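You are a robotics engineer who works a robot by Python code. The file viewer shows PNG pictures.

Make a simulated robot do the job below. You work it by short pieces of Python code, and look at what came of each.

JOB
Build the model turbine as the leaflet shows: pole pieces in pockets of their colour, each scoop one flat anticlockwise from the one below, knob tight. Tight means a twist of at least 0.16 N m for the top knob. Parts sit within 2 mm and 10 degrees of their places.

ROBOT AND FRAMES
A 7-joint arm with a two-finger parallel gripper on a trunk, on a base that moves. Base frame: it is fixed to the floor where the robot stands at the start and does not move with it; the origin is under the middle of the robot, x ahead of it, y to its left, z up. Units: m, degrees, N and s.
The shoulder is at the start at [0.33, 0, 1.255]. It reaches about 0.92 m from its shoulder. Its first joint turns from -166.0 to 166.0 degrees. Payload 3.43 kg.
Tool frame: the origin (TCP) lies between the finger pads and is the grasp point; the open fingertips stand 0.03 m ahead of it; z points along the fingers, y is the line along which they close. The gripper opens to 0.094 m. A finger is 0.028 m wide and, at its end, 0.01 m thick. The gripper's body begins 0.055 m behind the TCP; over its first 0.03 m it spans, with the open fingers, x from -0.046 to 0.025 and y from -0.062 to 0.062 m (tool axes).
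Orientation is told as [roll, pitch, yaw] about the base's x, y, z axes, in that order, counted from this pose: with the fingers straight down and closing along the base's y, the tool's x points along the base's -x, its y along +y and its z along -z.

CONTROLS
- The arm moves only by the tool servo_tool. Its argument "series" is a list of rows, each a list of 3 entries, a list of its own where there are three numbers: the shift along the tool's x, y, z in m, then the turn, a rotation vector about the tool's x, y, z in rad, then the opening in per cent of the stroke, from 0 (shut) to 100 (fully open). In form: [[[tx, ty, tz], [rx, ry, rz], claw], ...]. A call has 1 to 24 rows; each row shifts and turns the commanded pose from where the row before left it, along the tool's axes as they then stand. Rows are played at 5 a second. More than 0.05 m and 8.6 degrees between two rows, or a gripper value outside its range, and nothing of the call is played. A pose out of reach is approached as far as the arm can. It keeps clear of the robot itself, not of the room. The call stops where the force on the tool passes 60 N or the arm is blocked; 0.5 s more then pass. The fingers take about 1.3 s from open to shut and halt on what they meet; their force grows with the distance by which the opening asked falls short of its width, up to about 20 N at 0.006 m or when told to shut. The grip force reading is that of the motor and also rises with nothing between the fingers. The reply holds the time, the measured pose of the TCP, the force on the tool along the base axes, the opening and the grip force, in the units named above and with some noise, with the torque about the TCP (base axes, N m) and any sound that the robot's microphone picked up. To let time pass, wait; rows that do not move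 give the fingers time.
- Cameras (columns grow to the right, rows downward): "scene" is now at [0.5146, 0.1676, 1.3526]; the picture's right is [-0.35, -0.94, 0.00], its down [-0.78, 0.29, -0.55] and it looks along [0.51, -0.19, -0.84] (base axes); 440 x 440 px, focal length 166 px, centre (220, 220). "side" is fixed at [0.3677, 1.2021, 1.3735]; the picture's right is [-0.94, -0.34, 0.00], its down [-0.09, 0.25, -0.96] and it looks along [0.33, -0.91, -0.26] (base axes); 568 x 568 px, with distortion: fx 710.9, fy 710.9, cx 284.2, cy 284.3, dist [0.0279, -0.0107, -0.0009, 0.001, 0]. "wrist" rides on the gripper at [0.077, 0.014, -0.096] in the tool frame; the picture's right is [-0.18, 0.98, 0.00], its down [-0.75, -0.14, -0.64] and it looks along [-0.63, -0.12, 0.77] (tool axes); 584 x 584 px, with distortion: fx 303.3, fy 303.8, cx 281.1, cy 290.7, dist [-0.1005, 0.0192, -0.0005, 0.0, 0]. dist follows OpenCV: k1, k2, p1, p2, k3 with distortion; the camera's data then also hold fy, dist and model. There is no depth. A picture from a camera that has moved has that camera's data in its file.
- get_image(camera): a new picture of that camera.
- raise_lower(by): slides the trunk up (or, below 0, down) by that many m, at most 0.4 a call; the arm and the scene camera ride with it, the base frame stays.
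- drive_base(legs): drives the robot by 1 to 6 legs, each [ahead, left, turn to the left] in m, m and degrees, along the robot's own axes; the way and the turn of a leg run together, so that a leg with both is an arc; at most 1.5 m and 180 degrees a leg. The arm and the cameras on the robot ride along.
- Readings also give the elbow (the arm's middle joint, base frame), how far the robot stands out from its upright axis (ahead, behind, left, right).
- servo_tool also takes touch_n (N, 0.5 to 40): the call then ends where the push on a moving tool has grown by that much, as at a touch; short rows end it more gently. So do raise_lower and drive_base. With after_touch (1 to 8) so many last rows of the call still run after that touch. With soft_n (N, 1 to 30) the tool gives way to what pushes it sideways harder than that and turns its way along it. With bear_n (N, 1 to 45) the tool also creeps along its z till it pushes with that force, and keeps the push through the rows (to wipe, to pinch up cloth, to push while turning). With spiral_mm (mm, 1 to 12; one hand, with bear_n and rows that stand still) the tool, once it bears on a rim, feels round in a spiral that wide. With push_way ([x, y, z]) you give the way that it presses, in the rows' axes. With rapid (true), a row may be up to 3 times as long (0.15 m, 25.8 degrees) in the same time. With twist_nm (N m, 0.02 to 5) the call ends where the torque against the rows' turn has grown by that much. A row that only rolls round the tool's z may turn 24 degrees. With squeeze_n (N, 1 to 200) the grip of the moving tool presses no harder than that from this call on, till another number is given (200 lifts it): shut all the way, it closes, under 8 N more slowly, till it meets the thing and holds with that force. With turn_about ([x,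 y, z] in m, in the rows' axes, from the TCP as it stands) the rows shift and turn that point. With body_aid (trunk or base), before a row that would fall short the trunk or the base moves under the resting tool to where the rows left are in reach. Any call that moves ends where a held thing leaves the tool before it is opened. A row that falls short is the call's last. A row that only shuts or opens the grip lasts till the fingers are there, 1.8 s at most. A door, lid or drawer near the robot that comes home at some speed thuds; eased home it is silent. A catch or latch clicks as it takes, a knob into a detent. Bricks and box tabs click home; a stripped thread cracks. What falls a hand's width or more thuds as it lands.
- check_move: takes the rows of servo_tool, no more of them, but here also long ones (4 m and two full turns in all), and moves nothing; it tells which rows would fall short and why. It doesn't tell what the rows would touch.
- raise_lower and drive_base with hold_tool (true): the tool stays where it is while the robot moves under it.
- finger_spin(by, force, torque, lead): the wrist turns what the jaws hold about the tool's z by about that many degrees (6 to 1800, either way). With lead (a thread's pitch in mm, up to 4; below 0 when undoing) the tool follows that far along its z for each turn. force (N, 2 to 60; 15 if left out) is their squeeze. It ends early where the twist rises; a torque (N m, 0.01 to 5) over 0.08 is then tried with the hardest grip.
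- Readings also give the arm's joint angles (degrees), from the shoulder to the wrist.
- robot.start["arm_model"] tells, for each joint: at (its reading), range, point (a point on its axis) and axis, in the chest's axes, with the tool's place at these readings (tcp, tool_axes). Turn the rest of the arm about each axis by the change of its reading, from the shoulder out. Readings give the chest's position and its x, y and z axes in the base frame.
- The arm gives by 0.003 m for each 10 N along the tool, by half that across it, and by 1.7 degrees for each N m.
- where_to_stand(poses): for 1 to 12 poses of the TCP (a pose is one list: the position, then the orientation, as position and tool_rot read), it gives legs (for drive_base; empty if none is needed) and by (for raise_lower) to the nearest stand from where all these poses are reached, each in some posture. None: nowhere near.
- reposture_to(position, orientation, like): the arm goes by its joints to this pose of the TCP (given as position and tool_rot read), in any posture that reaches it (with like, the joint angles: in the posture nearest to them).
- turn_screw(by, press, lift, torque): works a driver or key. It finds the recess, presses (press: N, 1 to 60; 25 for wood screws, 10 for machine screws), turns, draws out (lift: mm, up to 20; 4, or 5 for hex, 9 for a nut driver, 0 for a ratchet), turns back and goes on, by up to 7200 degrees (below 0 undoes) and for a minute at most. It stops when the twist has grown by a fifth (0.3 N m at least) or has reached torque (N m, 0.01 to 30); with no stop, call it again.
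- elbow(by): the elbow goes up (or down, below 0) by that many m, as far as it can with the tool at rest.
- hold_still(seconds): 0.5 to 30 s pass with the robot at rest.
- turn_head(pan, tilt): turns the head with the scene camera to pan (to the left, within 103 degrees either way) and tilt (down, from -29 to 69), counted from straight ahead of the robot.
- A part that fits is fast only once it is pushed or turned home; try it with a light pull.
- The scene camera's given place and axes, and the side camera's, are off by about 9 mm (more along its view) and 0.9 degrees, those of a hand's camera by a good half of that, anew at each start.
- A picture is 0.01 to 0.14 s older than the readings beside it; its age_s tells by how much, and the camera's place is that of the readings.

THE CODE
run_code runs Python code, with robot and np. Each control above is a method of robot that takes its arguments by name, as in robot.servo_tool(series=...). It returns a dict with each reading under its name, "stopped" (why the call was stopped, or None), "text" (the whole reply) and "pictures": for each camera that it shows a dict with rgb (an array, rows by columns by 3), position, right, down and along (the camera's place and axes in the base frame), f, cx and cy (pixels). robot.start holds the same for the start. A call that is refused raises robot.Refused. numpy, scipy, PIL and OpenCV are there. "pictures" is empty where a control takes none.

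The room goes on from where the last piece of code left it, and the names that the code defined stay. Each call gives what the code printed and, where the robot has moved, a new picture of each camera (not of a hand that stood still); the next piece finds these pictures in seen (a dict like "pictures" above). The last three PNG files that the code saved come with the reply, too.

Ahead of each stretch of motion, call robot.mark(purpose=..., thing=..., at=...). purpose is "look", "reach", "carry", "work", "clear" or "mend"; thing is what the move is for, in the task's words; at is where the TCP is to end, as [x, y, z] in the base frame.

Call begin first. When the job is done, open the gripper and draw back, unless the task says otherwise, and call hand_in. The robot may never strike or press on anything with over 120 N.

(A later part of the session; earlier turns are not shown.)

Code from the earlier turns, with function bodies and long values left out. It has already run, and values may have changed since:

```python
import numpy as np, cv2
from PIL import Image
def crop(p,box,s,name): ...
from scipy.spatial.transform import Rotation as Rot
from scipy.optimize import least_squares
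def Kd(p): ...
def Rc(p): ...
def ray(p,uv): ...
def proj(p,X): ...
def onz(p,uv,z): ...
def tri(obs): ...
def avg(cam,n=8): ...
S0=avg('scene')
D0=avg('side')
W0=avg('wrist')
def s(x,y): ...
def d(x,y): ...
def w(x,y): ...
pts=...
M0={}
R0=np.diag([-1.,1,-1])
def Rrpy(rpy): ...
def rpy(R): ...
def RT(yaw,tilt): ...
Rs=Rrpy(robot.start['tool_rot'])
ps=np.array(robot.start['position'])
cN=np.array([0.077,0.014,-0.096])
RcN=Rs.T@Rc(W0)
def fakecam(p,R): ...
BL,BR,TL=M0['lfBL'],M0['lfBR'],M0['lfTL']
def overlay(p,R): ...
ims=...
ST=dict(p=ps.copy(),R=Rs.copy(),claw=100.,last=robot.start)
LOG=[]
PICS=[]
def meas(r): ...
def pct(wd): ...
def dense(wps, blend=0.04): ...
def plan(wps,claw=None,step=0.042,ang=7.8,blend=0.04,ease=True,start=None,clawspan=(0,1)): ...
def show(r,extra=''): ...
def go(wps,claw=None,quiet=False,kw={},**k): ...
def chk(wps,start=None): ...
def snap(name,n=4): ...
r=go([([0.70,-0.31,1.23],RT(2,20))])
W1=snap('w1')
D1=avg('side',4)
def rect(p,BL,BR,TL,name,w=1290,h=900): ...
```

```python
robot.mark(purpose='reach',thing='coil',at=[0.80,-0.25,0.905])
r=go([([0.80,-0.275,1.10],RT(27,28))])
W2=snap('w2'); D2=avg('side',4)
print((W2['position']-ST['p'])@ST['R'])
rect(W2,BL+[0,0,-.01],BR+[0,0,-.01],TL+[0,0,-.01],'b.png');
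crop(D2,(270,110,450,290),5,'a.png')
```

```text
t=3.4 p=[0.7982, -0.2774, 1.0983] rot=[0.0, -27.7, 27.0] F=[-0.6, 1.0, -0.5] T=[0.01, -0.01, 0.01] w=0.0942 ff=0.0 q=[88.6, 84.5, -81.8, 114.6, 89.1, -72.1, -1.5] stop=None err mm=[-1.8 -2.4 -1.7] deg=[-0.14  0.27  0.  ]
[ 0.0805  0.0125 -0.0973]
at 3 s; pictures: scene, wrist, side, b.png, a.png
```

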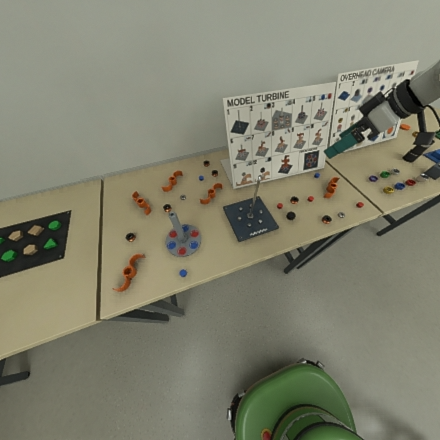

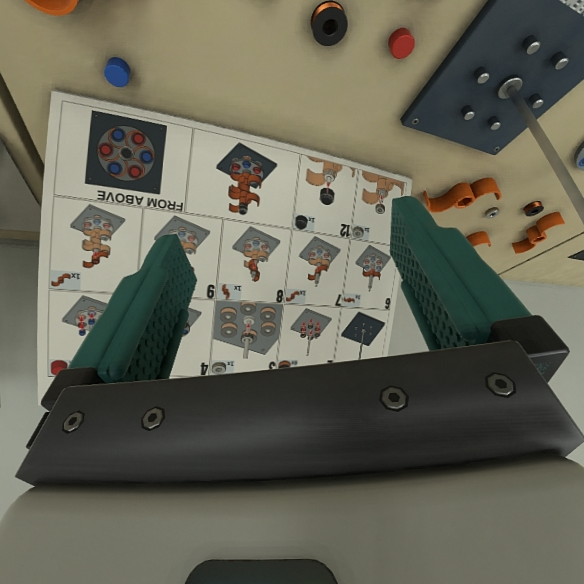

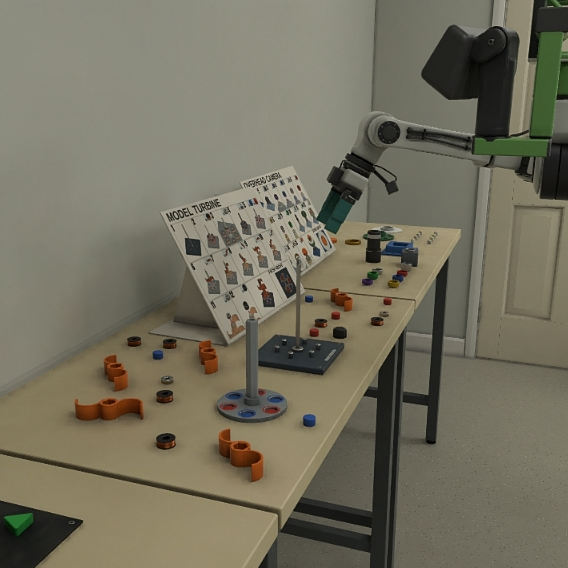

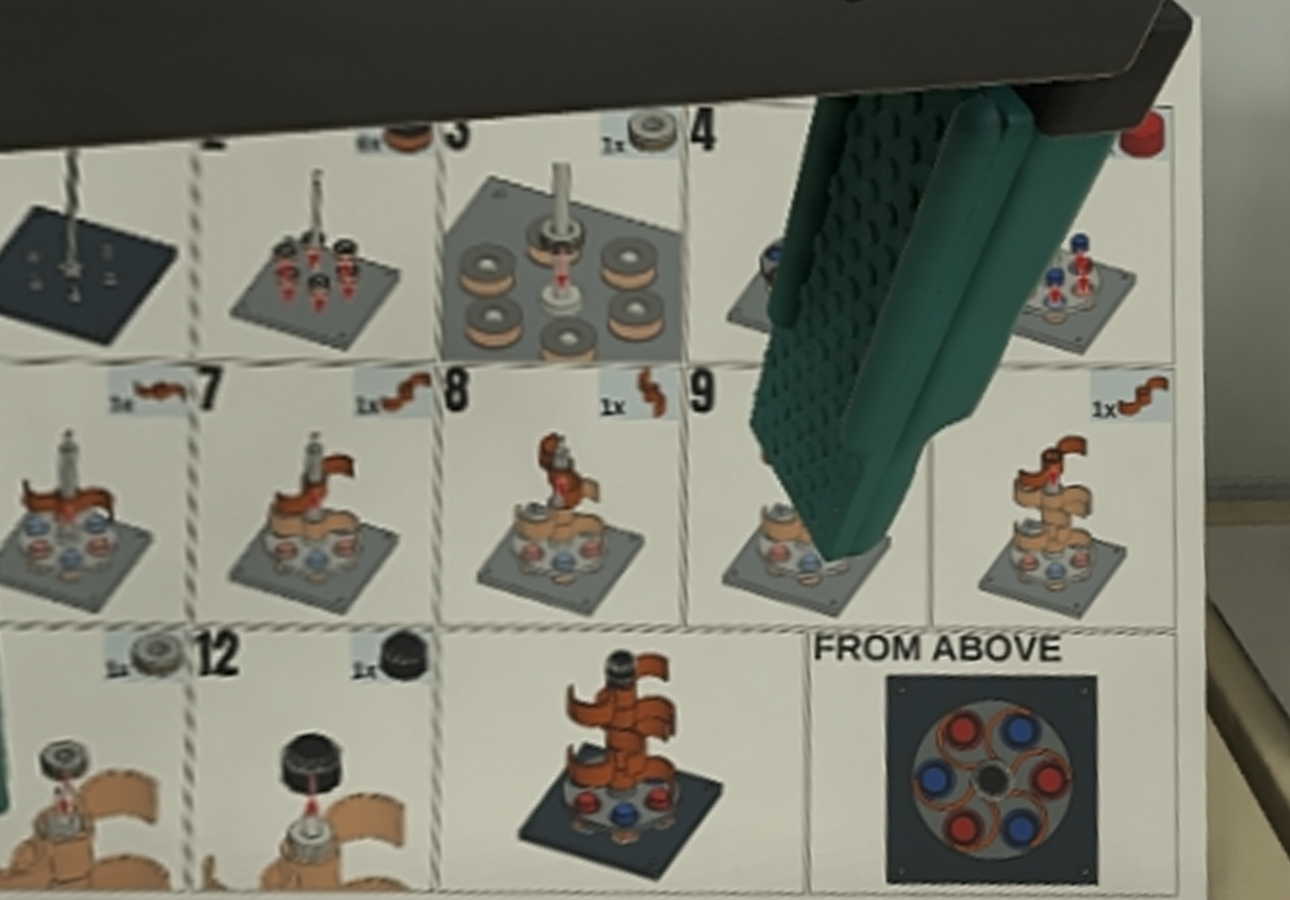

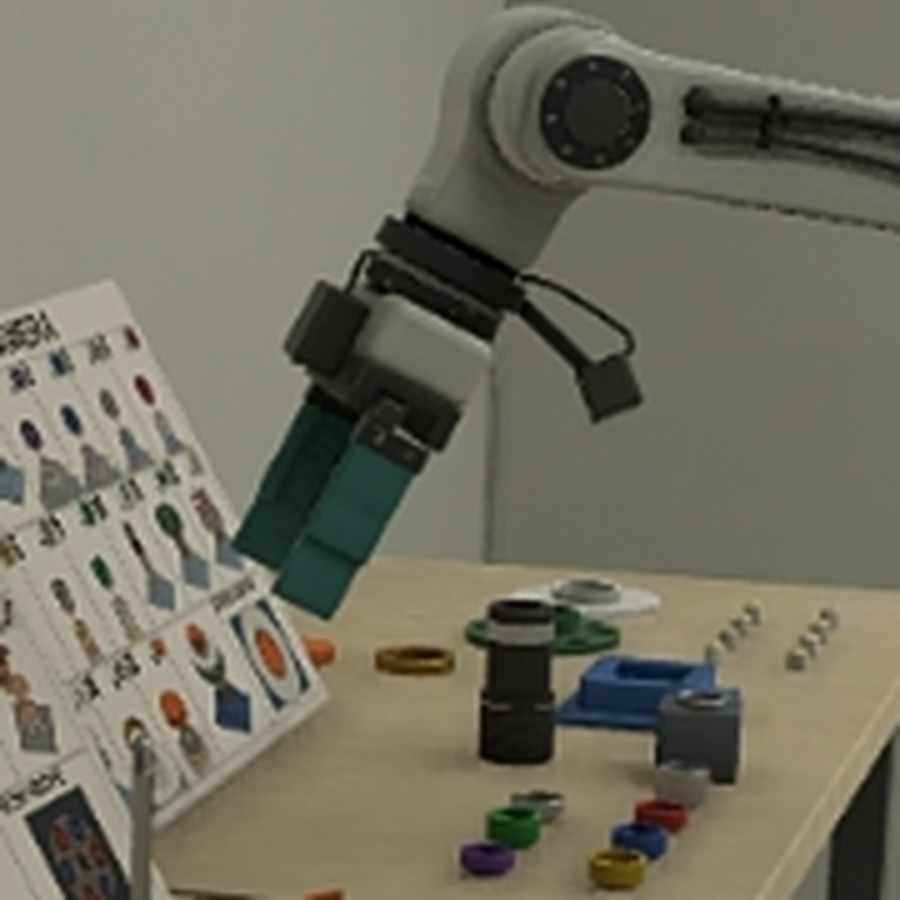

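```python
RcN=Rot.from_matrix([W0['meas'][1].T@Rc(W0) if 'meas' in W0 else Rs.T@Rc(W0)]+[q['meas'][1].T@Rc(q) for q in PICS]).mean().as_matrix()
print(RcN)
W0['meas']=(ps,Rs); W0['name']='w0'; W0['width']=0.0942
def toolof(q):
    R=Rc(q)@RcN.T; return q['position']-R@cN,R
def sync():
    q=robot.get_image(camera='wrist')['pictures']['wrist']; ST['p'],ST['R']=toolof(q); return ST['p'],ST['R']
for q in [W0,W1,W2]: 
    p,R=toolof(q); print(p,rpy(R),q['meas'][0]-p)
sync()
r=go([([0.79,-0.285,0.99],RT(70,30))])
W3=snap('w3'); p,R=toolof(W3); print(p,rpy(R))
```

```text
[[-0.1841 -0.7541 -0.6304]
 [ 0.9829 -0.1413 -0.118 ]
 [-0.     -0.6413  0.7673]]
[ 0.5419 -0.3677  1.3214] [-0.0997 -0.0509 -0.0655] [0.0006 0.0015 0.0005]
[ 0.6992 -0.3091  1.2287] [ -0.1497 -19.8494   2.1918] [-0.0014  0.     -0.0015]
[ 0.7971 -0.2781  1.0989] [  0.0661 -27.6997  26.9699] [ 0.0011  0.0007 -0.0006]
t=5.3 p=[0.793, -0.2826, 0.9907] rot=[0.1, -30.0, 70.1] F=[0.1, 0.0, 0.4] T=[-0.01, -0.03, 0.0] w=0.0942 ff=0.0 q=[82.5, 75.4, -84.3, 95.5, 101.6, -81.1, -59.1] stop=None err mm=[3.  2.4 0.7] deg=[0.03 0.08 0.15]
[ 0.7925 -0.2823  0.9913] [  0.1155 -30.1256  69.9778]
at 5 s; pictures: scene, wrist, side
```

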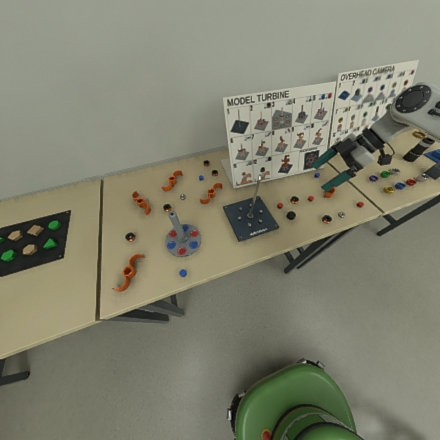

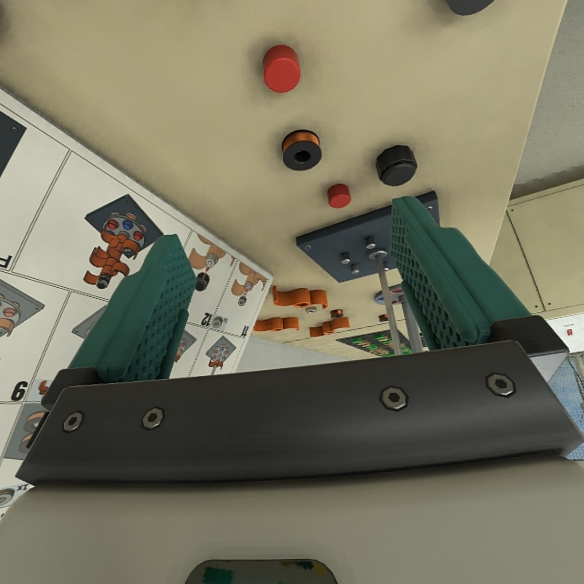

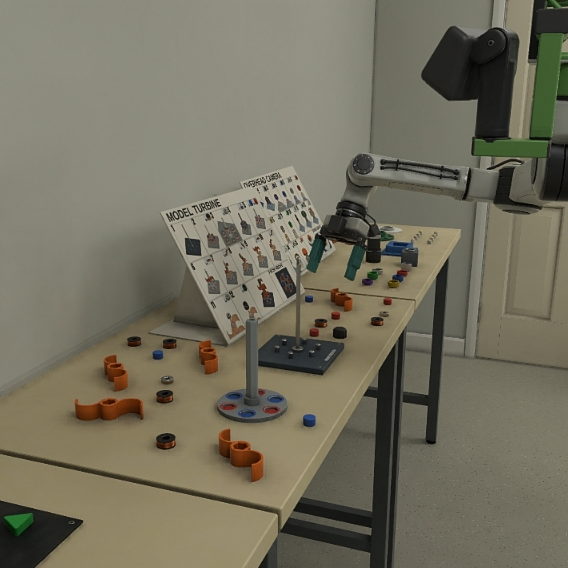

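```python
def zoom(p,c,half,s,pts=None,col=(0,255,0),gamma=1.0):
    x0,y0=int(round(c[0]))-half,int(round(c[1]))-half
    M=np.array([[1/s,0,x0-.5+.5/s],[0,1/s,y0-.5+.5/s]])
    im=cv2.warpAffine(p['rgb'],M,(2*half*s,2*half*s),flags=cv2.INTER_CUBIC|cv2.WARP_INVERSE_MAP)
    if gamma!=1: im=(255*(im/255.)**gamma).astype(np.uint8)
    if pts is not None:
        for u in np.atleast_2d(pts):
            if np.all(np.isfinite(u)) and np.abs(u).max()<5000: cv2.circle(im,(int(round((u[0]-x0+.5)*s-.5)),int(round((u[1]-y0+.5)*s-.5))),1,col,-1)
    return im
def grid(ims,nc,name):
    h=max(i.shape[0] for i in ims);w_=max(i.shape[1] for i in ims)
    nr=int(np.ceil(len(ims)/nc)); G=np.zeros((nr*h,nc*w_,3),np.uint8)
    for k,i in enumerate(ims): G[k//nc*h:k//nc*h+i.shape[0],k%nc*w_:k%nc*w_+i.shape[1]]=i
    Image.fromarray(G).save(name)
grid([zoom(W3,(302,150),32,8,gamma=.7),zoom(W3,(281,70),32,8),zoom(W3,(396,165),32,8,gamma=.6),zoom(W2,(329,26),32,8,gamma=.7)],2,'a.png')
grid([zoom(W2,(500,85),100,5),],1,'b.png')
grid([zoom(W3,(420,240),50,10),zoom(W3,(165,275),50,10)],2,'c.png')
```

```text
at 5 s; pictures: a.png, b.png, c.png
```

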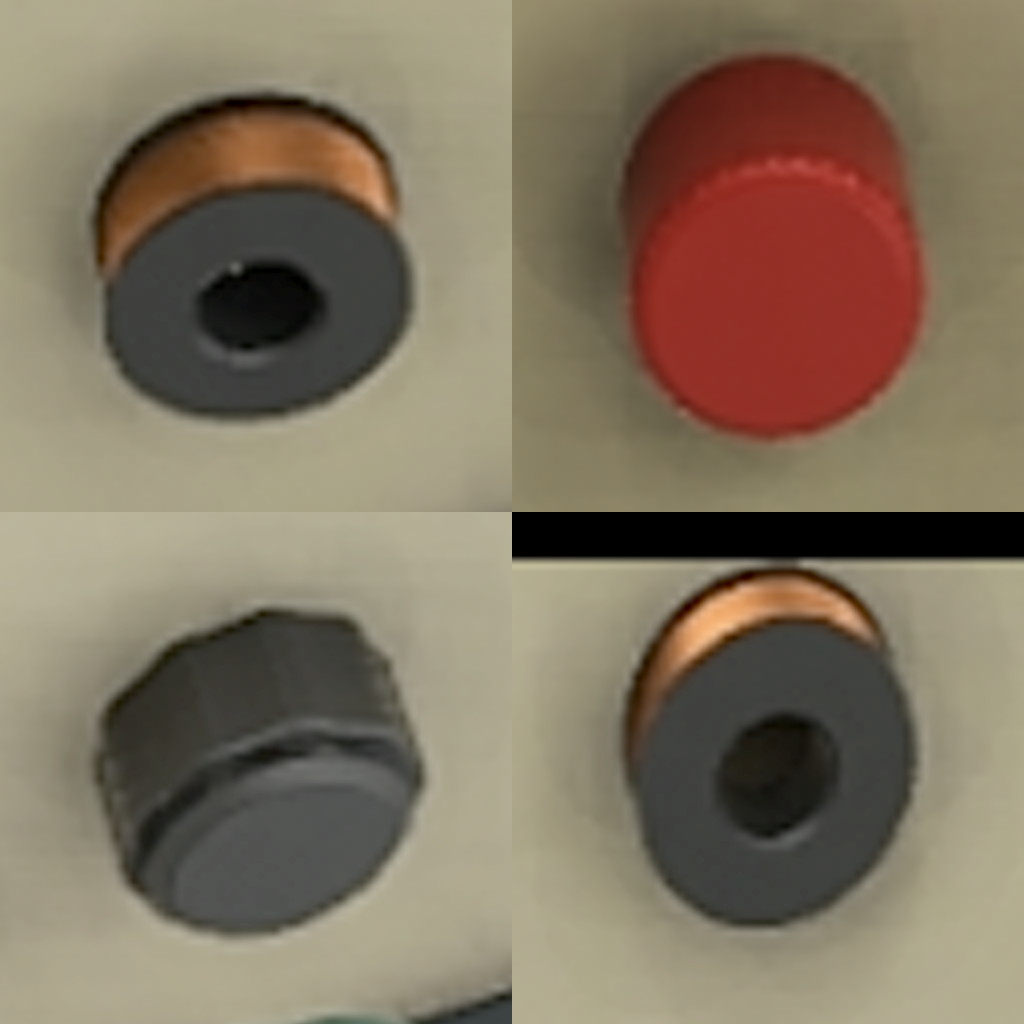

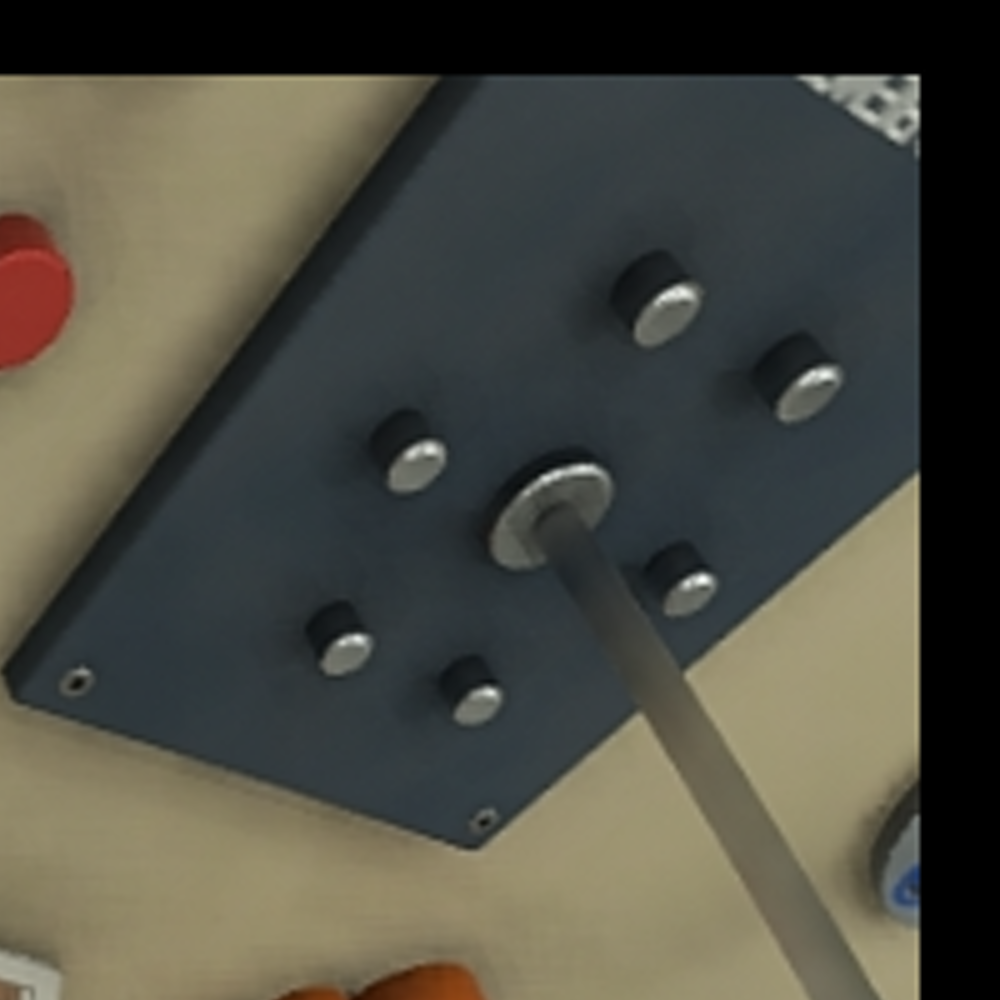

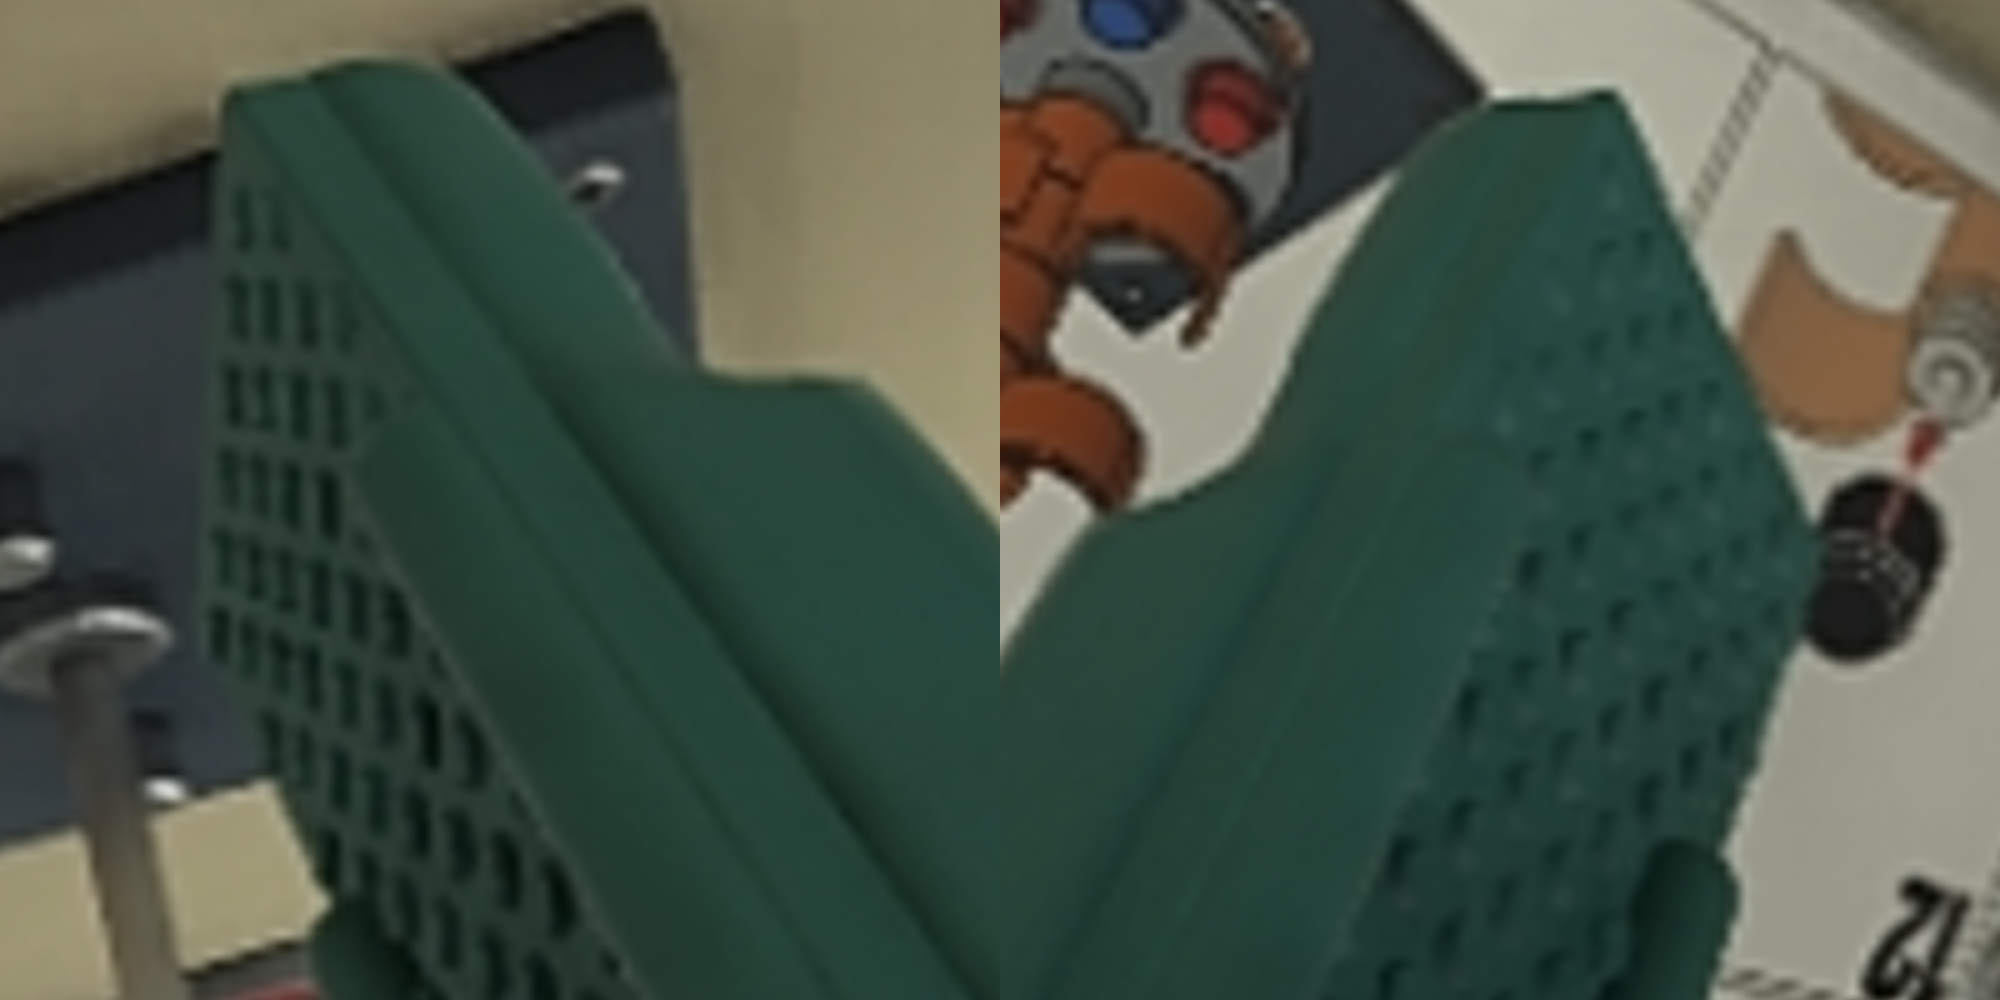

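```python
def z2(x,y): return (400+(x+.5)/5-.5,-15+(y+.5)/5-.5)
OB={
'w0':dict(redC=w(70,177),washB=w(214,133),coilF=w(320,121),redB=w(318,262),coilE=w(409,270),blueC=w(186,398),p210=w(686,177),p150=w(749,169),p90=w(768,215),p270=w(645,233),p30=w(725,267),axtop=w(868,383),sFR=w(617,137),sFL=w(822,110),washA=w(897,384),coilB=w(995,342),lfBR=w(113,437)),
'w1':dict(redC=(154,19),redB=(298,74),coilE=(345,81),redA=(397,70),blueC=(237,152),p270=(467,63),p330=(472,89),p30=(504,87),p90=(530,55),p150=(530,23),p210=(496,27),sBR=(429,110),axtop=(580,140),blueB=(492,193),washA=(561,156),lfBR=(205,173),lfBL=(457,152)),
'w2':dict(p270=z2(416,465),p330=z2(345,652),p30=z2(478,703),p90=z2(689,593),p150=z2(808,392),p210=z2(667,313),sBR=z2(77,682),sBL=z2(484,821),coilE=(329.6,26.1),blueC=(116,74),redA=(403,46),lfBR=(51,92),lfBL=(412,179),washA=(493,214),coilB=(534,210)),
'w3':dict(coilE=(301.8,155.3),redB=(281.8,74.8),redA=(339,199),p330=(346,262),p270=(370,246),p30=(355,271),sBR=(309,247),sFR=(430,208),lfBL=(274,277)),
'S':{k:s(*v[0]) for k,v in pts.items()},'D':{k:d(*v[1]) for k,v in pts.items()}}
OB['D'].update(p330=d(735,540),p30=d(673,540),p90=d(651,561),p150=d(692,578),p210=d(755,573),p270=d(775,554))
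OB['S'].update(p330=s(603,580),p30=s(563,594),p90=s(558,632),p150=s(598,657),p210=s(642,644),p270=s(644,605))
CAM={'w0':W0,'w1':W1,'w2':W2,'w3':W3,'S':S0,'D':D0}
def corr(p,dl):
    R=Rc(p); q=dict(p); C=R@Rot.from_rotvec(dl[3:6]).as_matrix()
    q.update(position=p['position']+R@dl[:3],right=C[:,0],down=C[:,1],along=C[:,2]); return q
names=sorted({k for o in OB.values() for k in o if sum(k in oo for oo in OB.values())>1})
X0={k:tri([(CAM[c],o[k]) for c,o in OB.items() if k in o])[0] for k in names}
FT=np.array([[.014,.0471,.03],[-.014,.0471,.03],[.014,-.0471,.03],[-.014,-.0471,.03]]);FU=np.array([[392,198],[390,256],[176.5,233.3],[196.7,278]])
TC=dict(W0);TC.update(position=cN,right=RcN[:,0],down=RcN[:,1],along=RcN[:,2])
def res(x,wf=0.5):
    dl=dict(w=x[:6],S=x[6:12],D=x[12:18]);X=dict(zip(names,x[18:].reshape(-1,3)));out=[]
    for c,o in OB.items():
        q=corr(CAM[c],dl[c[0]]);ks=[k for k in o if k in X]
        out.append((proj(q,np.array([X[k] for k in ks]))-np.array([o[k] for k in ks])).ravel()/.6)
    out.append((proj(corr(TC,dl['w']),FT)-FU).ravel()*wf)
    out.append(x[:18]/np.r_[[.004]*3,[.007]*3,[.008]*3,[.012]*3,[.008]*3,[.012]*3])
    return np.concatenate(out)
x0=np.r_[np.zeros(18),np.array([X0[k] for k in names]).ravel()]
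for wf in (0,0.7):
    so=least_squares(res,x0,loss='soft_l1',x_scale=.001,args=(wf,)); x=so.x
    print(x[:18].reshape(3,6)*[1e3,1e3,1e3,57.3,57.3,57.3],np.sqrt(np.mean(so.fun**2)))
    print((proj(corr(TC,x[:6]),FT)-FU).round(1).tolist(), np.sqrt(np.diag(np.linalg.inv(so.jac.T@so.jac)))[:6]*[1e3,1e3,1e3,57.3,57.3,57.3])
M1=dict(zip(names,x[18:].reshape(-1,3)));DL=dict(w=x[:6],S=x[6:12],D=x[12:18])
for k in names: print(k,M1[k])
```

```text
[[-0.6471 11.8285  4.1486 -0.3786  0.4258 -0.9834]
 [-5.6765  1.1973 -9.9255 -0.1767 -0.6007 -0.784 ]
 [13.5614  1.2345  6.2435  0.0186 -0.4632 -0.5861]] 3.8329646018079417
[[-8.0, -22.4], [-8.0, -24.3], [1.3, -24.7], [0.8, -20.3]] [1.3512 4.4934 1.4934 0.1776 0.1281 0.2062]
[[-2.8205 -0.2581  8.1012 -0.6165  0.5193 -0.4868]
 [-6.1811  6.8881 -4.175  -0.2287 -0.9661 -0.3315]
 [11.0268  1.48   -0.0201 -0.4517 -0.41   -0.1855]] 3.8441399825560154
[[-0.9, 0.3], [-1.8, -2.6], [1.2, -0.9], [1.9, 2.2]] [0.5822 0.5749 0.8372 0.1315 0.0912 0.11  ]
axbot [ 0.7865 -0.0286  0.8768]
axtop [ 0.786  -0.0283  1.0561]
blueA [0.6739 0.2366 0.8735]
blueB [1.0356 0.0782 0.874 ]
blueC [ 0.8808 -0.3829  0.8713]
coilA [0.8494 0.3741 0.8733]
coilB [0.9282 0.2386 0.8736]
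coilC [1.1188 0.0289 0.8737]
coilD [1.0445 0.0151 0.8742]
coilE [ 0.7997 -0.2196  0.872 ]
coilF [ 0.6859 -0.2754  0.871 ]
knob [ 0.7399 -0.1625  0.8782]
lfBL [ 0.9345 -0.0249  0.8668]
lfBR [ 0.9138 -0.4446  0.8648]
lfTL [ 1.0822 -0.0376  1.1264]
p150 [ 0.7519 -0.0061  0.8818]
p210 [ 0.7535 -0.0433  0.8771]
p270 [ 0.7875 -0.0681  0.8829]
p30 [ 0.8215 -0.0081  0.8847]
p330 [ 0.822  -0.0496  0.8848]
p90 [0.7864 0.0124 0.8841]
plBR [ 0.8585 -0.0979  0.8733]
plFL [0.7107 0.0463 0.8736]
plFR [ 0.7132 -0.0996  0.8734]
redA [ 0.7939 -0.1529  0.8718]
redB [ 0.7838 -0.2797  0.8723]
redC [ 0.6986 -0.4318  0.8716]
sBR [ 0.8487 -0.0986  0.8799]
sFR [ 0.7213 -0.0927  0.8746]
scA [0.7269 0.3807 0.8882]
scB [0.9766 0.3271 0.8893]
scC [1.0547 0.1933 0.887 ]
scD [0.9324 0.0657 0.888 ]
scE [ 0.8004 -0.3875  0.8861]
tube [0.7798 0.2119 1.0122]
washA [0.9607 0.1738 0.8705]
washB [ 0.6847 -0.3393  0.8668]
at 5 s; pictures: none, as the robot has not moved
```

```python
for c,o in OB.items():
    q=corr(CAM[c],DL[c[0]]); print(c,{k:np.round(proj(q,M1[k])-o[k],1).tolist() for k in o if k in M1 and np.abs(proj(q,M1[k])-o[k]).max()>0.8})
grid([zoom(W3,(345,245),50,8),zoom(W1,(490,65),65,6)],2,'a.png')
```

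```text
w0 {'redC': [0.3, 1.9], 'redB': [0.9, 1.2], 'coilE': [0.5, 1.1], 'p90': [-0.8, 0.8], 'axtop': [-1.2, -0.7]}
w1 {'blueC': [-0.6, -1.1], 'p270': [0.1, -1.6], 'p30': [-1.9, -1.5], 'p210': [0.1, -1.2], 'sBR': [0.9, -0.9], 'washA': [0.2, -1.5], 'lfBR': [0.1, -1.5], 'lfBL': [0.1, -1.6]}
w2 {'p210': [-1.7, 0.3], 'sBR': [-1.4, -0.3]}
w3 {'p330': [0.1, -1.2], 'p270': [0.7, -1.0], 'sBR': [-0.2, 1.2]}
S {'p330': [0.9, 0.0], 'p210': [-2.1, 0.8]}
D {'p330': [-20.7, -0.9], 'p30': [-7.3, 6.1], 'p90': [13.5, 5.2], 'p150': [20.2, -0.3], 'p210': [4.4, -2.9], 'p270': [-14.6, -5.6]}
at 5 s; pictures: a.png
```

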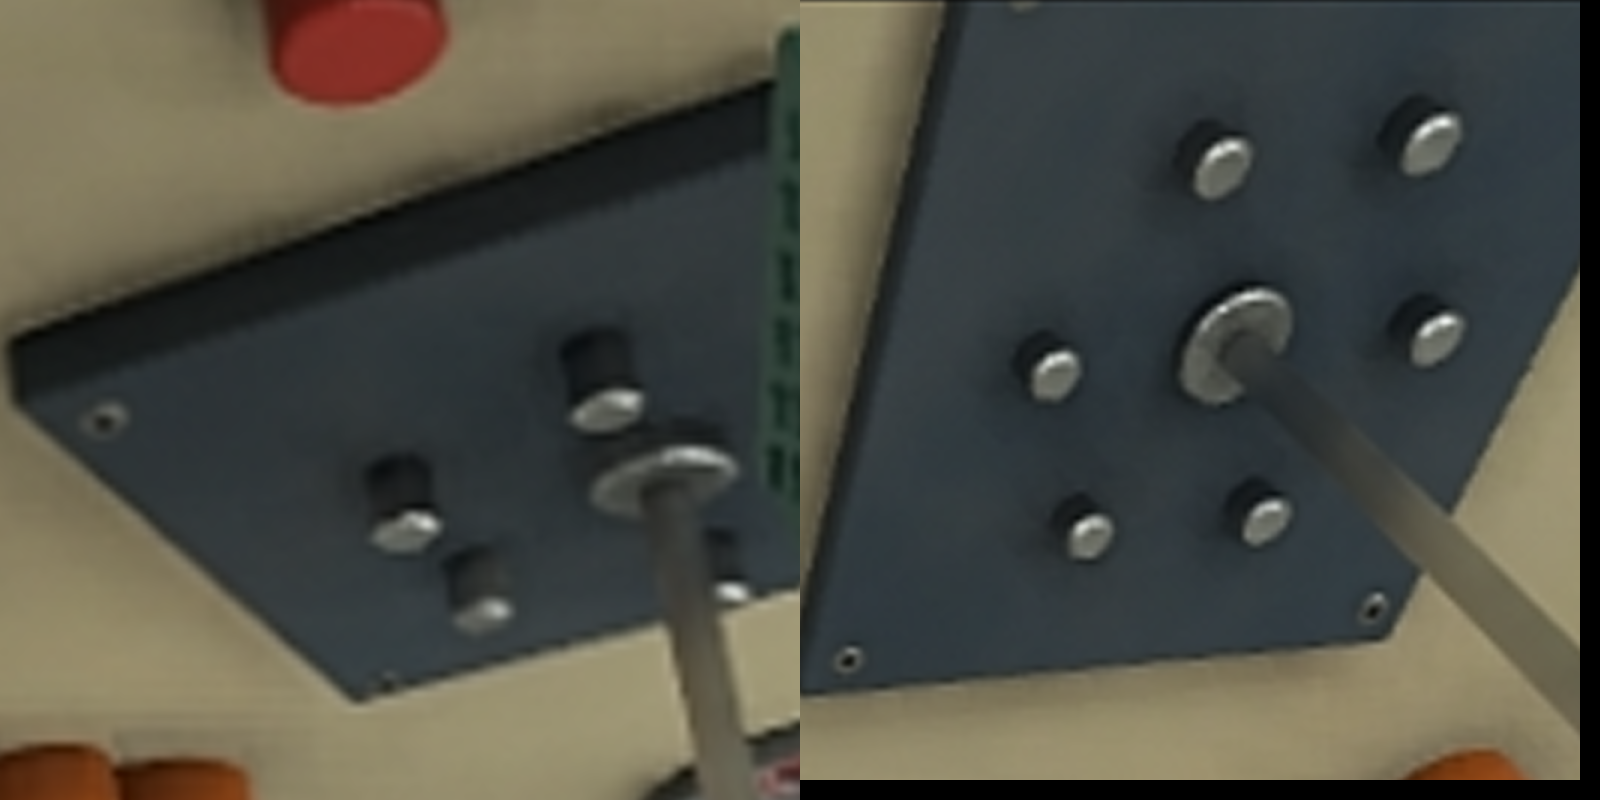

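```python
OB['D'].update(p270=d(735,540),p330=d(673,540),p30=d(651,561),p90=d(692,578),p150=d(755,573),p210=d(775,554))
def z1(x,y): return (425+(x-800+.5)/6-.5,(y+.5)/6-.5)
def z3(x,y): return (295+(x+.5)/8-.5,195+(y+.5)/8-.5)
OB['w1'].update(p210=z1(1222,167),p150=z1(1431,143),p90=z1(1437,338),p30=z1(1267,517),p330=z1(1090,537),p270=z1(1055,373),sBR=z1(849,660),sBL=z1(1374,609))
OB['w3'].update(p270=z3(606,410),p330=z3(406,531),p30=z3(483,615),sBR=z3(104,421))
names=sorted({k for o in OB.values() for k in o if sum(k in oo for oo in OB.values())>1})
X0={k:tri([(CAM[c],o[k]) for c,o in OB.items() if k in o])[0] for k in names}
x0=np.r_[np.zeros(18),np.array([X0[k] for k in names]).ravel()]
so=least_squares(res,x0,loss='soft_l1',x_scale=.001,args=(0.7,)); x=so.x
print(x[:18].reshape(3,6)*[1e3,1e3,1e3,57.3,57.3,57.3],np.sqrt(np.mean(so.fun**2)))
M1=dict(zip(names,x[18:].reshape(-1,3)));DL=dict(w=x[:6],S=x[6:12],D=x[12:18])
for k in names: 
    if k[0] in 'pas': print(k,M1[k])

from scipy.ndimage import map_coordinates, gaussian_filter1d
def proj(p,X):
    Xa=np.atleast_2d(X); R=p['_R'] if '_R' in p else Rc(p); Y=(Xa-p['position'])@R
    xn=Y[:,0]/Y[:,2]; yn=Y[:,1]/Y[:,2]; r2=xn*xn+yn*yn; k1,k2,p1,p2,k3=p.get('dist',np.zeros(5))
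    g=1+r2*(k1+r2*(k2+r2*k3))
    uv=np.c_[p['f']*(xn*g+2*p1*xn*yn+p2*(r2+2*xn*xn))+p['cx'],p.get('fy',p['f'])*(yn*g+p1*(r2+2*yn*yn)+2*p2*xn*yn)+p['cy']]
    return uv[0] if np.ndim(X)==1 else uv
def corr(p,dl):
    R=Rc(p); q=dict(p); C=R@Rot.from_rotvec(dl[3:6]).as_matrix()
    q.update(position=p['position']+R@dl[:3],right=C[:,0],down=C[:,1],along=C[:,2],_R=C); return q
def handmask(p):
    if p['rgb'].shape[0]!=584: return np.zeros(p['rgb'].shape[:2],bool)
    f=cv2.GaussianBlur(p['rgb'],(0,0),0.8).astype(float); g=(f[...,1]>1.33*f[...,0])&(f[...,1]>f[...,2]*1.0)&(f[...,1]>22)
    g=cv2.morphologyEx(g.astype(np.uint8),cv2.MORPH_OPEN,np.ones((3,3),np.uint8))
    n,lab,st,_=cv2.connectedComponentsWithStats(g); m=np.zeros_like(g)
    for i in range(1,n):
        if st[i,4]>1500: m[lab==i]=1
    m=cv2.morphologyEx(m,cv2.MORPH_CLOSE,np.ones((7,7),np.uint8))
    cv2.fillPoly(m,[np.array([[0,584],[0,470],[60,385],[520,338],[584,430],[584,584]],np.int32)],1)
    return cv2.dilate(m,np.ones((5,5),np.uint8))>0
def edges(p,uv,nrm,rng,thr=5):
    if '_f' not in p: p['_f']=p['rgb'].astype(np.float32); p['_m']=handmask(p)
    t=np.arange(-rng-1,rng+1.01,0.25); H,W_=p['_m'].shape
    Q=uv[:,None,:]+t[None,:,None]*nrm[:,None,:]
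    tg=np.c_[-nrm[:,1],nrm[:,0]]
    pr=0
    for o in(-.6,0,.6):
        QQ=Q+o*tg[:,None,:]
        pr=pr+cv2.remap(p['_f'],QQ[...,0].astype(np.float32),QQ[...,1].astype(np.float32),cv2.INTER_CUBIC)/3
    g=np.linalg.norm(gaussian_filter1d(pr,2.0,axis=1,order=1,mode='nearest'),axis=2)*4
    gw=g*np.exp(-.5*(t/(rng*1.0))**2); gw[:,:4]=0;gw[:,-4:]=0
    ismax=np.zeros_like(g,bool); ismax[:,1:-1]=(g[:,1:-1]>=g[:,:-2])&(g[:,1:-1]>=g[:,2:]); gw=gw*ismax
    i=np.clip(gw.argmax(1),1,len(t)-2); ar=np.arange(len(uv)); a,b,c=g[ar,i-1],g[ar,i],g[ar,i+1]
    off=t[i]+0.25*np.clip(.5*(a-c)/np.minimum(a-2*b+c,-1e-9),-1,1)
    E=uv+off[:,None]*nrm
    ins=(E[:,0]>2)&(E[:,0]<W_-3)&(E[:,1]>2)&(E[:,1]<H-3)
    Ei=np.clip(np.round(E).astype(int),0,H-1)
    ok=ins&(gw.max(1)>0)&(b>thr)&~p['_m'][Ei[:,1],Ei[:,0]]
    return E,ok,b
def circ(c,r,a): return np.c_[c[0]+r*np.cos(a),c[1]+r*np.sin(a),np.full(len(a),c[2])]
def arc(cf,rf,side,lim=80):
    # returns a curve maker; side: 'near','far','all' as seen from the camera
    def mk(P,cam):
        c=cf(P); v=cam['position']-c; az=np.arctan2(v[1],v[0]); px=cam['f']*rf(P)/np.linalg.norm(v)
        span={'near':(-lim,lim),'far':(180-lim,180+lim),'all':(0,360)}[side]; span=np.radians(span)
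        n=int(np.clip(px*(span[1]-span[0])/1.5,6,70)); a=az+span[0]+(np.arange(n)+.5)/n*(span[1]-span[0])
        return (lambda P,cam:circ(cf(P),rf(P),a)),np.c_[-np.sin(a),np.cos(a),0*a]
    return mk
def seg(af,bf,n=30,m=.06):
    def mk(P,cam):
        t=np.linspace(m,1-m,n)[:,None]; v=bf(P)-af(P)
        return (lambda P,cam:af(P)*(1-t)+bf(P)*t),np.tile(v/np.linalg.norm(v),(n,1))
    return mk
def rod(af,bf,rf,sg,n=25):
    def mk(P,cam):
        t=np.linspace(0,1,n)[:,None]; v=bf(P)-af(P)
        def f(P,cam):
            a,b=af(P),bf(P); nn=np.cross(b-a,cam['position']-a); nn/=np.linalg.norm(nn)
            return a*(1-t)+b*t+sg*rf(P)*nn
        return f,np.tile(v/np.linalg.norm(v),(n,1))
    return mk
class Fit:
    def __init__(s,P,camf): s.P={k:np.array(v,float) for k,v in P.items()}; s.camf=camf; s.cur=[]; s.extra=None
    def add(s,pic,mk,wt=1.,tag=''): s.cur.append((pic,mk,wt,tag))
    def match(s,rng,thr=5):
        s.m=[];cams={}
        for pic,mk,wt,tag in s.cur:
            cam=cams.setdefault(id(pic),None) or s.camf(s.P,pic); cams[id(pic)]=cam
            f,T=mk(s.P,cam); X=f(s.P,cam); Y=(X-cam['position'])@cam['_R']
            vis=(Y[:,2]>0.02)&(np.abs(Y[:,:2]).max(1)<1.25*Y[:,2])
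            if not vis.any(): continue
            uv=proj(cam,X); tg=proj(cam,X+1e-5*T)-uv; tg/=np.linalg.norm(tg,axis=1)[:,None]+1e-12; nr=np.c_[-tg[:,1],tg[:,0]]
            uv[~vis]=-50
            E,ok,b=edges(pic,uv,nr,rng,thr); ok&=vis
            if ok.sum()>=2: s.m.append((pic,f,E[ok],nr[ok],ok,wt*np.clip(b[ok]/20,.3,1),tag))
    def resid(s,P,split=False):
        cams={};out=[]
        for pic,f,E,nr,ok,wt,tag in s.m:
            if id(pic) not in cams: cams[id(pic)]=s.camf(P,pic)
            cam=cams[id(pic)]; e=((proj(cam,f(P,cam)[ok])-E)*nr).sum(1); out.append(e if split else e*wt)
        if split: return out
        if s.extra: out.append(s.extra(P))
        return np.concatenate(out)
    def solve(s,free,rngs=(3,2,1.5),thr=5,nfev=12):
        sz=[s.P[k].size for k in free]; ix=np.r_[0,np.cumsum(sz)]
        def un(x):
            P=dict(s.P)
            for k,a,b in zip(free,ix[:-1],ix[1:]): P[k]=x[a:b].reshape(s.P[k].shape)
            return P
        for rng in rngs:
            s.match(rng,thr); x0=np.concatenate([s.P[k].ravel() for k in free])
            so=least_squares(lambda x:s.resid(un(x)),x0,loss='cauchy',f_scale=max(.3,rng/5),x_scale=.001,max_nfev=nfev); s.P=un(so.x)
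        s.rms=np.median(np.abs(so.fun))*1.48; s.n=len(so.fun)
        try: sd=np.sqrt(np.diag(np.linalg.inv(so.jac.T@so.jac)))*max(s.rms,.2)*2; s.sd={k:sd[a:b] for k,a,b in zip(free,ix[:-1],ix[1:])}
        except Exception: s.sd=None
        return s.P
    def pts(s,pic):
        cam=s.camf(s.P,pic); L=[proj(cam,mk(s.P,cam)[0](s.P,cam)) for q,mk,wt,tag in s.cur if q is pic]
        return np.vstack(L) if L else None
```

```text
[[-2.7754 -0.1831  8.2149 -0.5766  0.5081 -0.414 ]
 [-7.6813  5.6772 -3.3165 -0.3056 -0.8878 -0.2259]
 [ 6.2041  2.3012  3.406  -0.4449 -0.2425 -0.097 ]] 0.7058843177045526
axbot [ 0.7874 -0.0281  0.8764]
axtop [ 0.7866 -0.0275  1.0557]
p150 [ 0.7515 -0.0073  0.8837]
p210 [ 0.7518 -0.0475  0.8829]
p270 [ 0.7875 -0.0677  0.8828]
p30 [ 0.8224 -0.0064  0.8833]
p330 [ 0.8231 -0.0474  0.8834]
p90 [0.7868 0.0138 0.8834]
plBR [ 0.859  -0.0974  0.873 ]
plFL [0.7119 0.0469 0.8733]
plFR [ 0.7141 -0.0992  0.8729]
sBL [0.8518 0.0382 0.8746]
sBR [ 0.8525 -0.0914  0.8741]
sFR [ 0.7213 -0.0926  0.8747]
scA [0.7289 0.3811 0.8883]
scB [0.9776 0.3268 0.8895]
scC [1.0551 0.193  0.8872]
scD [0.933  0.066  0.8879]
scE [ 0.8004 -0.3872  0.8854]
at 5 s; pictures: none, as the robot has not moved
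```

```python
for nm,q in(('S',S0),('D',D0)): q['name']=nm
PEG=[30,90,150,210,270,330]
poles=['redA','redB','redC','blueA','blueB','blueC'];coils=['coil'+c for c in 'ABCDEF']
P=dict(w=DL['w'],S=DL['S'],D=DL['D'],zt=0.861,hp=0.012,rp=0.010,hc=0.012,rc=0.0135,rh=0.0055,ax=M1['axbot'][:2],yaw=np.radians(2),Rp=0.040,zpeg=0.884,rpeg=0.005,zpl=0.873,hw=0.075,rax=0.004,zcol=0.877,rcol=0.011)
for k in poles+coils: P[k]=M1[k][:2]
def camf(P,pic): return corr(pic,P[pic['name'][0]])
def v3(xy,z): return np.array([xy[0],xy[1],float(z)])
def pegxy(P,a): t=np.radians(a)+P['yaw']; return P['ax']+P['Rp']*np.array([np.cos(t),np.sin(t)])
def plc(P,i,z):
    t=np.radians(45+90*i)+P['yaw']; return v3(P['ax']+P['hw']*2**.5*np.array([np.cos(t),np.sin(t)]),z)
def addpole(F,pic,k,z0=lambda P:P['zt'],wt=1):
    F.add(pic,arc(lambda P:v3(P[k],z0(P)+P['hp']-.0004),lambda P:P['rp'],'far',88),wt,k)
    F.add(pic,arc(lambda P:v3(P[k],z0(P)+.0004),lambda P:P['rp'],'near',85),wt,k)
def addcoil(F,pic,k,z0=lambda P:P['zt'],wt=1,hole=True):
    F.add(pic,arc(lambda P:v3(P[k],z0(P)+P['hc']),lambda P:P['rc'],'far',88),wt,k)
    F.add(pic,arc(lambda P:v3(P[k],z0(P)),lambda P:P['rc'],'near',80),wt,k)
    if hole: F.add(pic,arc(lambda P:v3(P[k],z0(P)+P['hc']-P['tf']),lambda P:P['rc'],'near',65),wt,k)
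P['tf']=0.0015
def addbase(F,pic,pegs=PEG,plate=True,axle=True):
    for a in pegs: F.add(pic,arc(lambda P,a=a:v3(pegxy(P,a),P['zpeg']),lambda P:P['rpeg'],'all'),.7,f'p{a}')
    if plate:
        cam=F.camf(F.P,pic)
        for i in range(4):
            mid=(plc(F.P,i,0)+plc(F.P,i+1,0))/2; out=mid[:2]-F.P['ax']; near=np.dot(cam['position'][:2]-mid[:2],out)>0
            zk='zt' if near else 'zpl'
            F.add(pic,seg(lambda P,i=i,zk=zk:plc(P,i,P[zk]),lambda P,i=i,zk=zk:plc(P,i+1,P[zk]),20),.7,'plate')
    if axle:
        for sg in(1,-1): F.add(pic,rod(lambda P:v3(P['ax'],.905),lambda P:v3(P['ax'],1.04),lambda P:P['rax'],sg),.7,'axle')
def fingres(P): return (proj(corr(TC,P['w']),FT)-FU).ravel()*.3
F=Fit(P,camf)
vis={'w0':['redB','redC','blueC','coilE','coilF','coilB'],'w1':['redA','redB','redC','blueB','blueC','coilE'],'w2':['redA','blueC','coilE','coilB'],'w3':['redA','redB','coilE'],'S':poles+coils,'D':poles+coils}
for c,pic in CAM.items():
    for k in vis[c]: (addpole(F,pic,k) if k in poles else addcoil(F,pic,k,hole=c in('w2','w3','w1')))
    addbase(F,pic,pegs=PEG if c in('w1','w2','w0') else [30,270,330] if c=='w3' else [])
F.extra=lambda P:np.r_[fingres(P),P['w']/np.r_[[.01]*3,[.02]*3],P['S']/.03,P['D']/.03]
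import time;t0=time.time()
P=F.solve(list(F.P.keys()),rngs=(3,2,1.5),nfev=8);print(time.time()-t0,F.rms,F.n)
for k in P: print(k,P[k],F.sd[k])
print(fingres(P)/.3)
grid([zoom(W3,(330,160),130,3,F.pts(W3)),zoom(W2,(450,100),130,3,F.pts(W2)),zoom(W1,(420,100),130,3,F.pts(W1)),zoom(W0,(400,220),130,3,F.pts(W0))],2,'a.png')
```

```text
28.24289035797119 0.18750063385579863 1946
Traceback (most recent call last):
  File "code13", line 39, in <module>
    for k in P: print(k,P[k],F.sd[k])
                             ~~~~^^^
TypeError: 'NoneType' object is not subscriptable
at 5 s; pictures: none, as the robot has not moved
```

```python
for k in P: print(k,P[k])
print(fingres(P)/.3)
grid([zoom(W3,(330,160),130,3,F.pts(W3)),zoom(W2,(450,100),130,3,F.pts(W2)),zoom(W1,(420,100),130,3,F.pts(W1)),zoom(W0,(400,220),130,3,F.pts(W0))],2,'a.png')
def report(F):
    rs=F.resid(F.P,True); D_={}
    for m,e in zip(F.m,rs): D_.setdefault(m[0]['name'],[]).append(e)
    print({k:(round(float(np.median(np.abs(np.concatenate(v)))*1.48),2),len(np.concatenate(v))) for k,v in D_.items()})
report(F)
```

```text
w [-0.0018  0.0052  0.0073 -0.0087  0.0082 -0.0106]
S [-0.0055 -0.0009 -0.0078 -0.0099 -0.0168 -0.0073]
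D [ 0.0057 -0.0043  0.0045 -0.0075 -0.004  -0.0069]
zt 0.868000513150538
hp 0.012471328321235159
rp 0.00964083367132421
hc 0.011534697863805515
rc 0.013790057250946862
rh -38.62949441763652
ax [ 0.7874 -0.029 ]
yaw 0.005975308940534891
Rp 0.04068951345193072
zpeg 0.8895393581789891
rpeg 0.00482134974597943
zpl 0.8789033112062631
hw 0.07365016892604485
rax 0.003922054853153476
zcol 3.8028727385351075
rcol 38.454145943399844
redA [ 0.7941 -0.1541]
redB [ 0.7838 -0.2799]
redC [ 0.6988 -0.4316]
blueA [0.6753 0.2361]
blueB [1.036  0.0769]
blueC [ 0.8809 -0.3821]
coilA [0.85   0.3736]
coilB [0.9287 0.2379]
coilC [1.1178 0.0281]
coilD [1.0444 0.014 ]
coilE [ 0.8    -0.2199]
coilF [ 0.6868 -0.2757]
tf 0.0012982526618722495
[ -3.6003 -11.1202  -4.0836 -13.0295   0.2704 -12.1525   0.7668  -8.0388]
{'w0': (0.24, 265), 'w1': (0.71, 323), 'w2': (0.27, 341), 'w3': (0.13, 328), 'S': (0.17, 276), 'D': (0.16, 387)}
at 5 s; pictures: a.png
```

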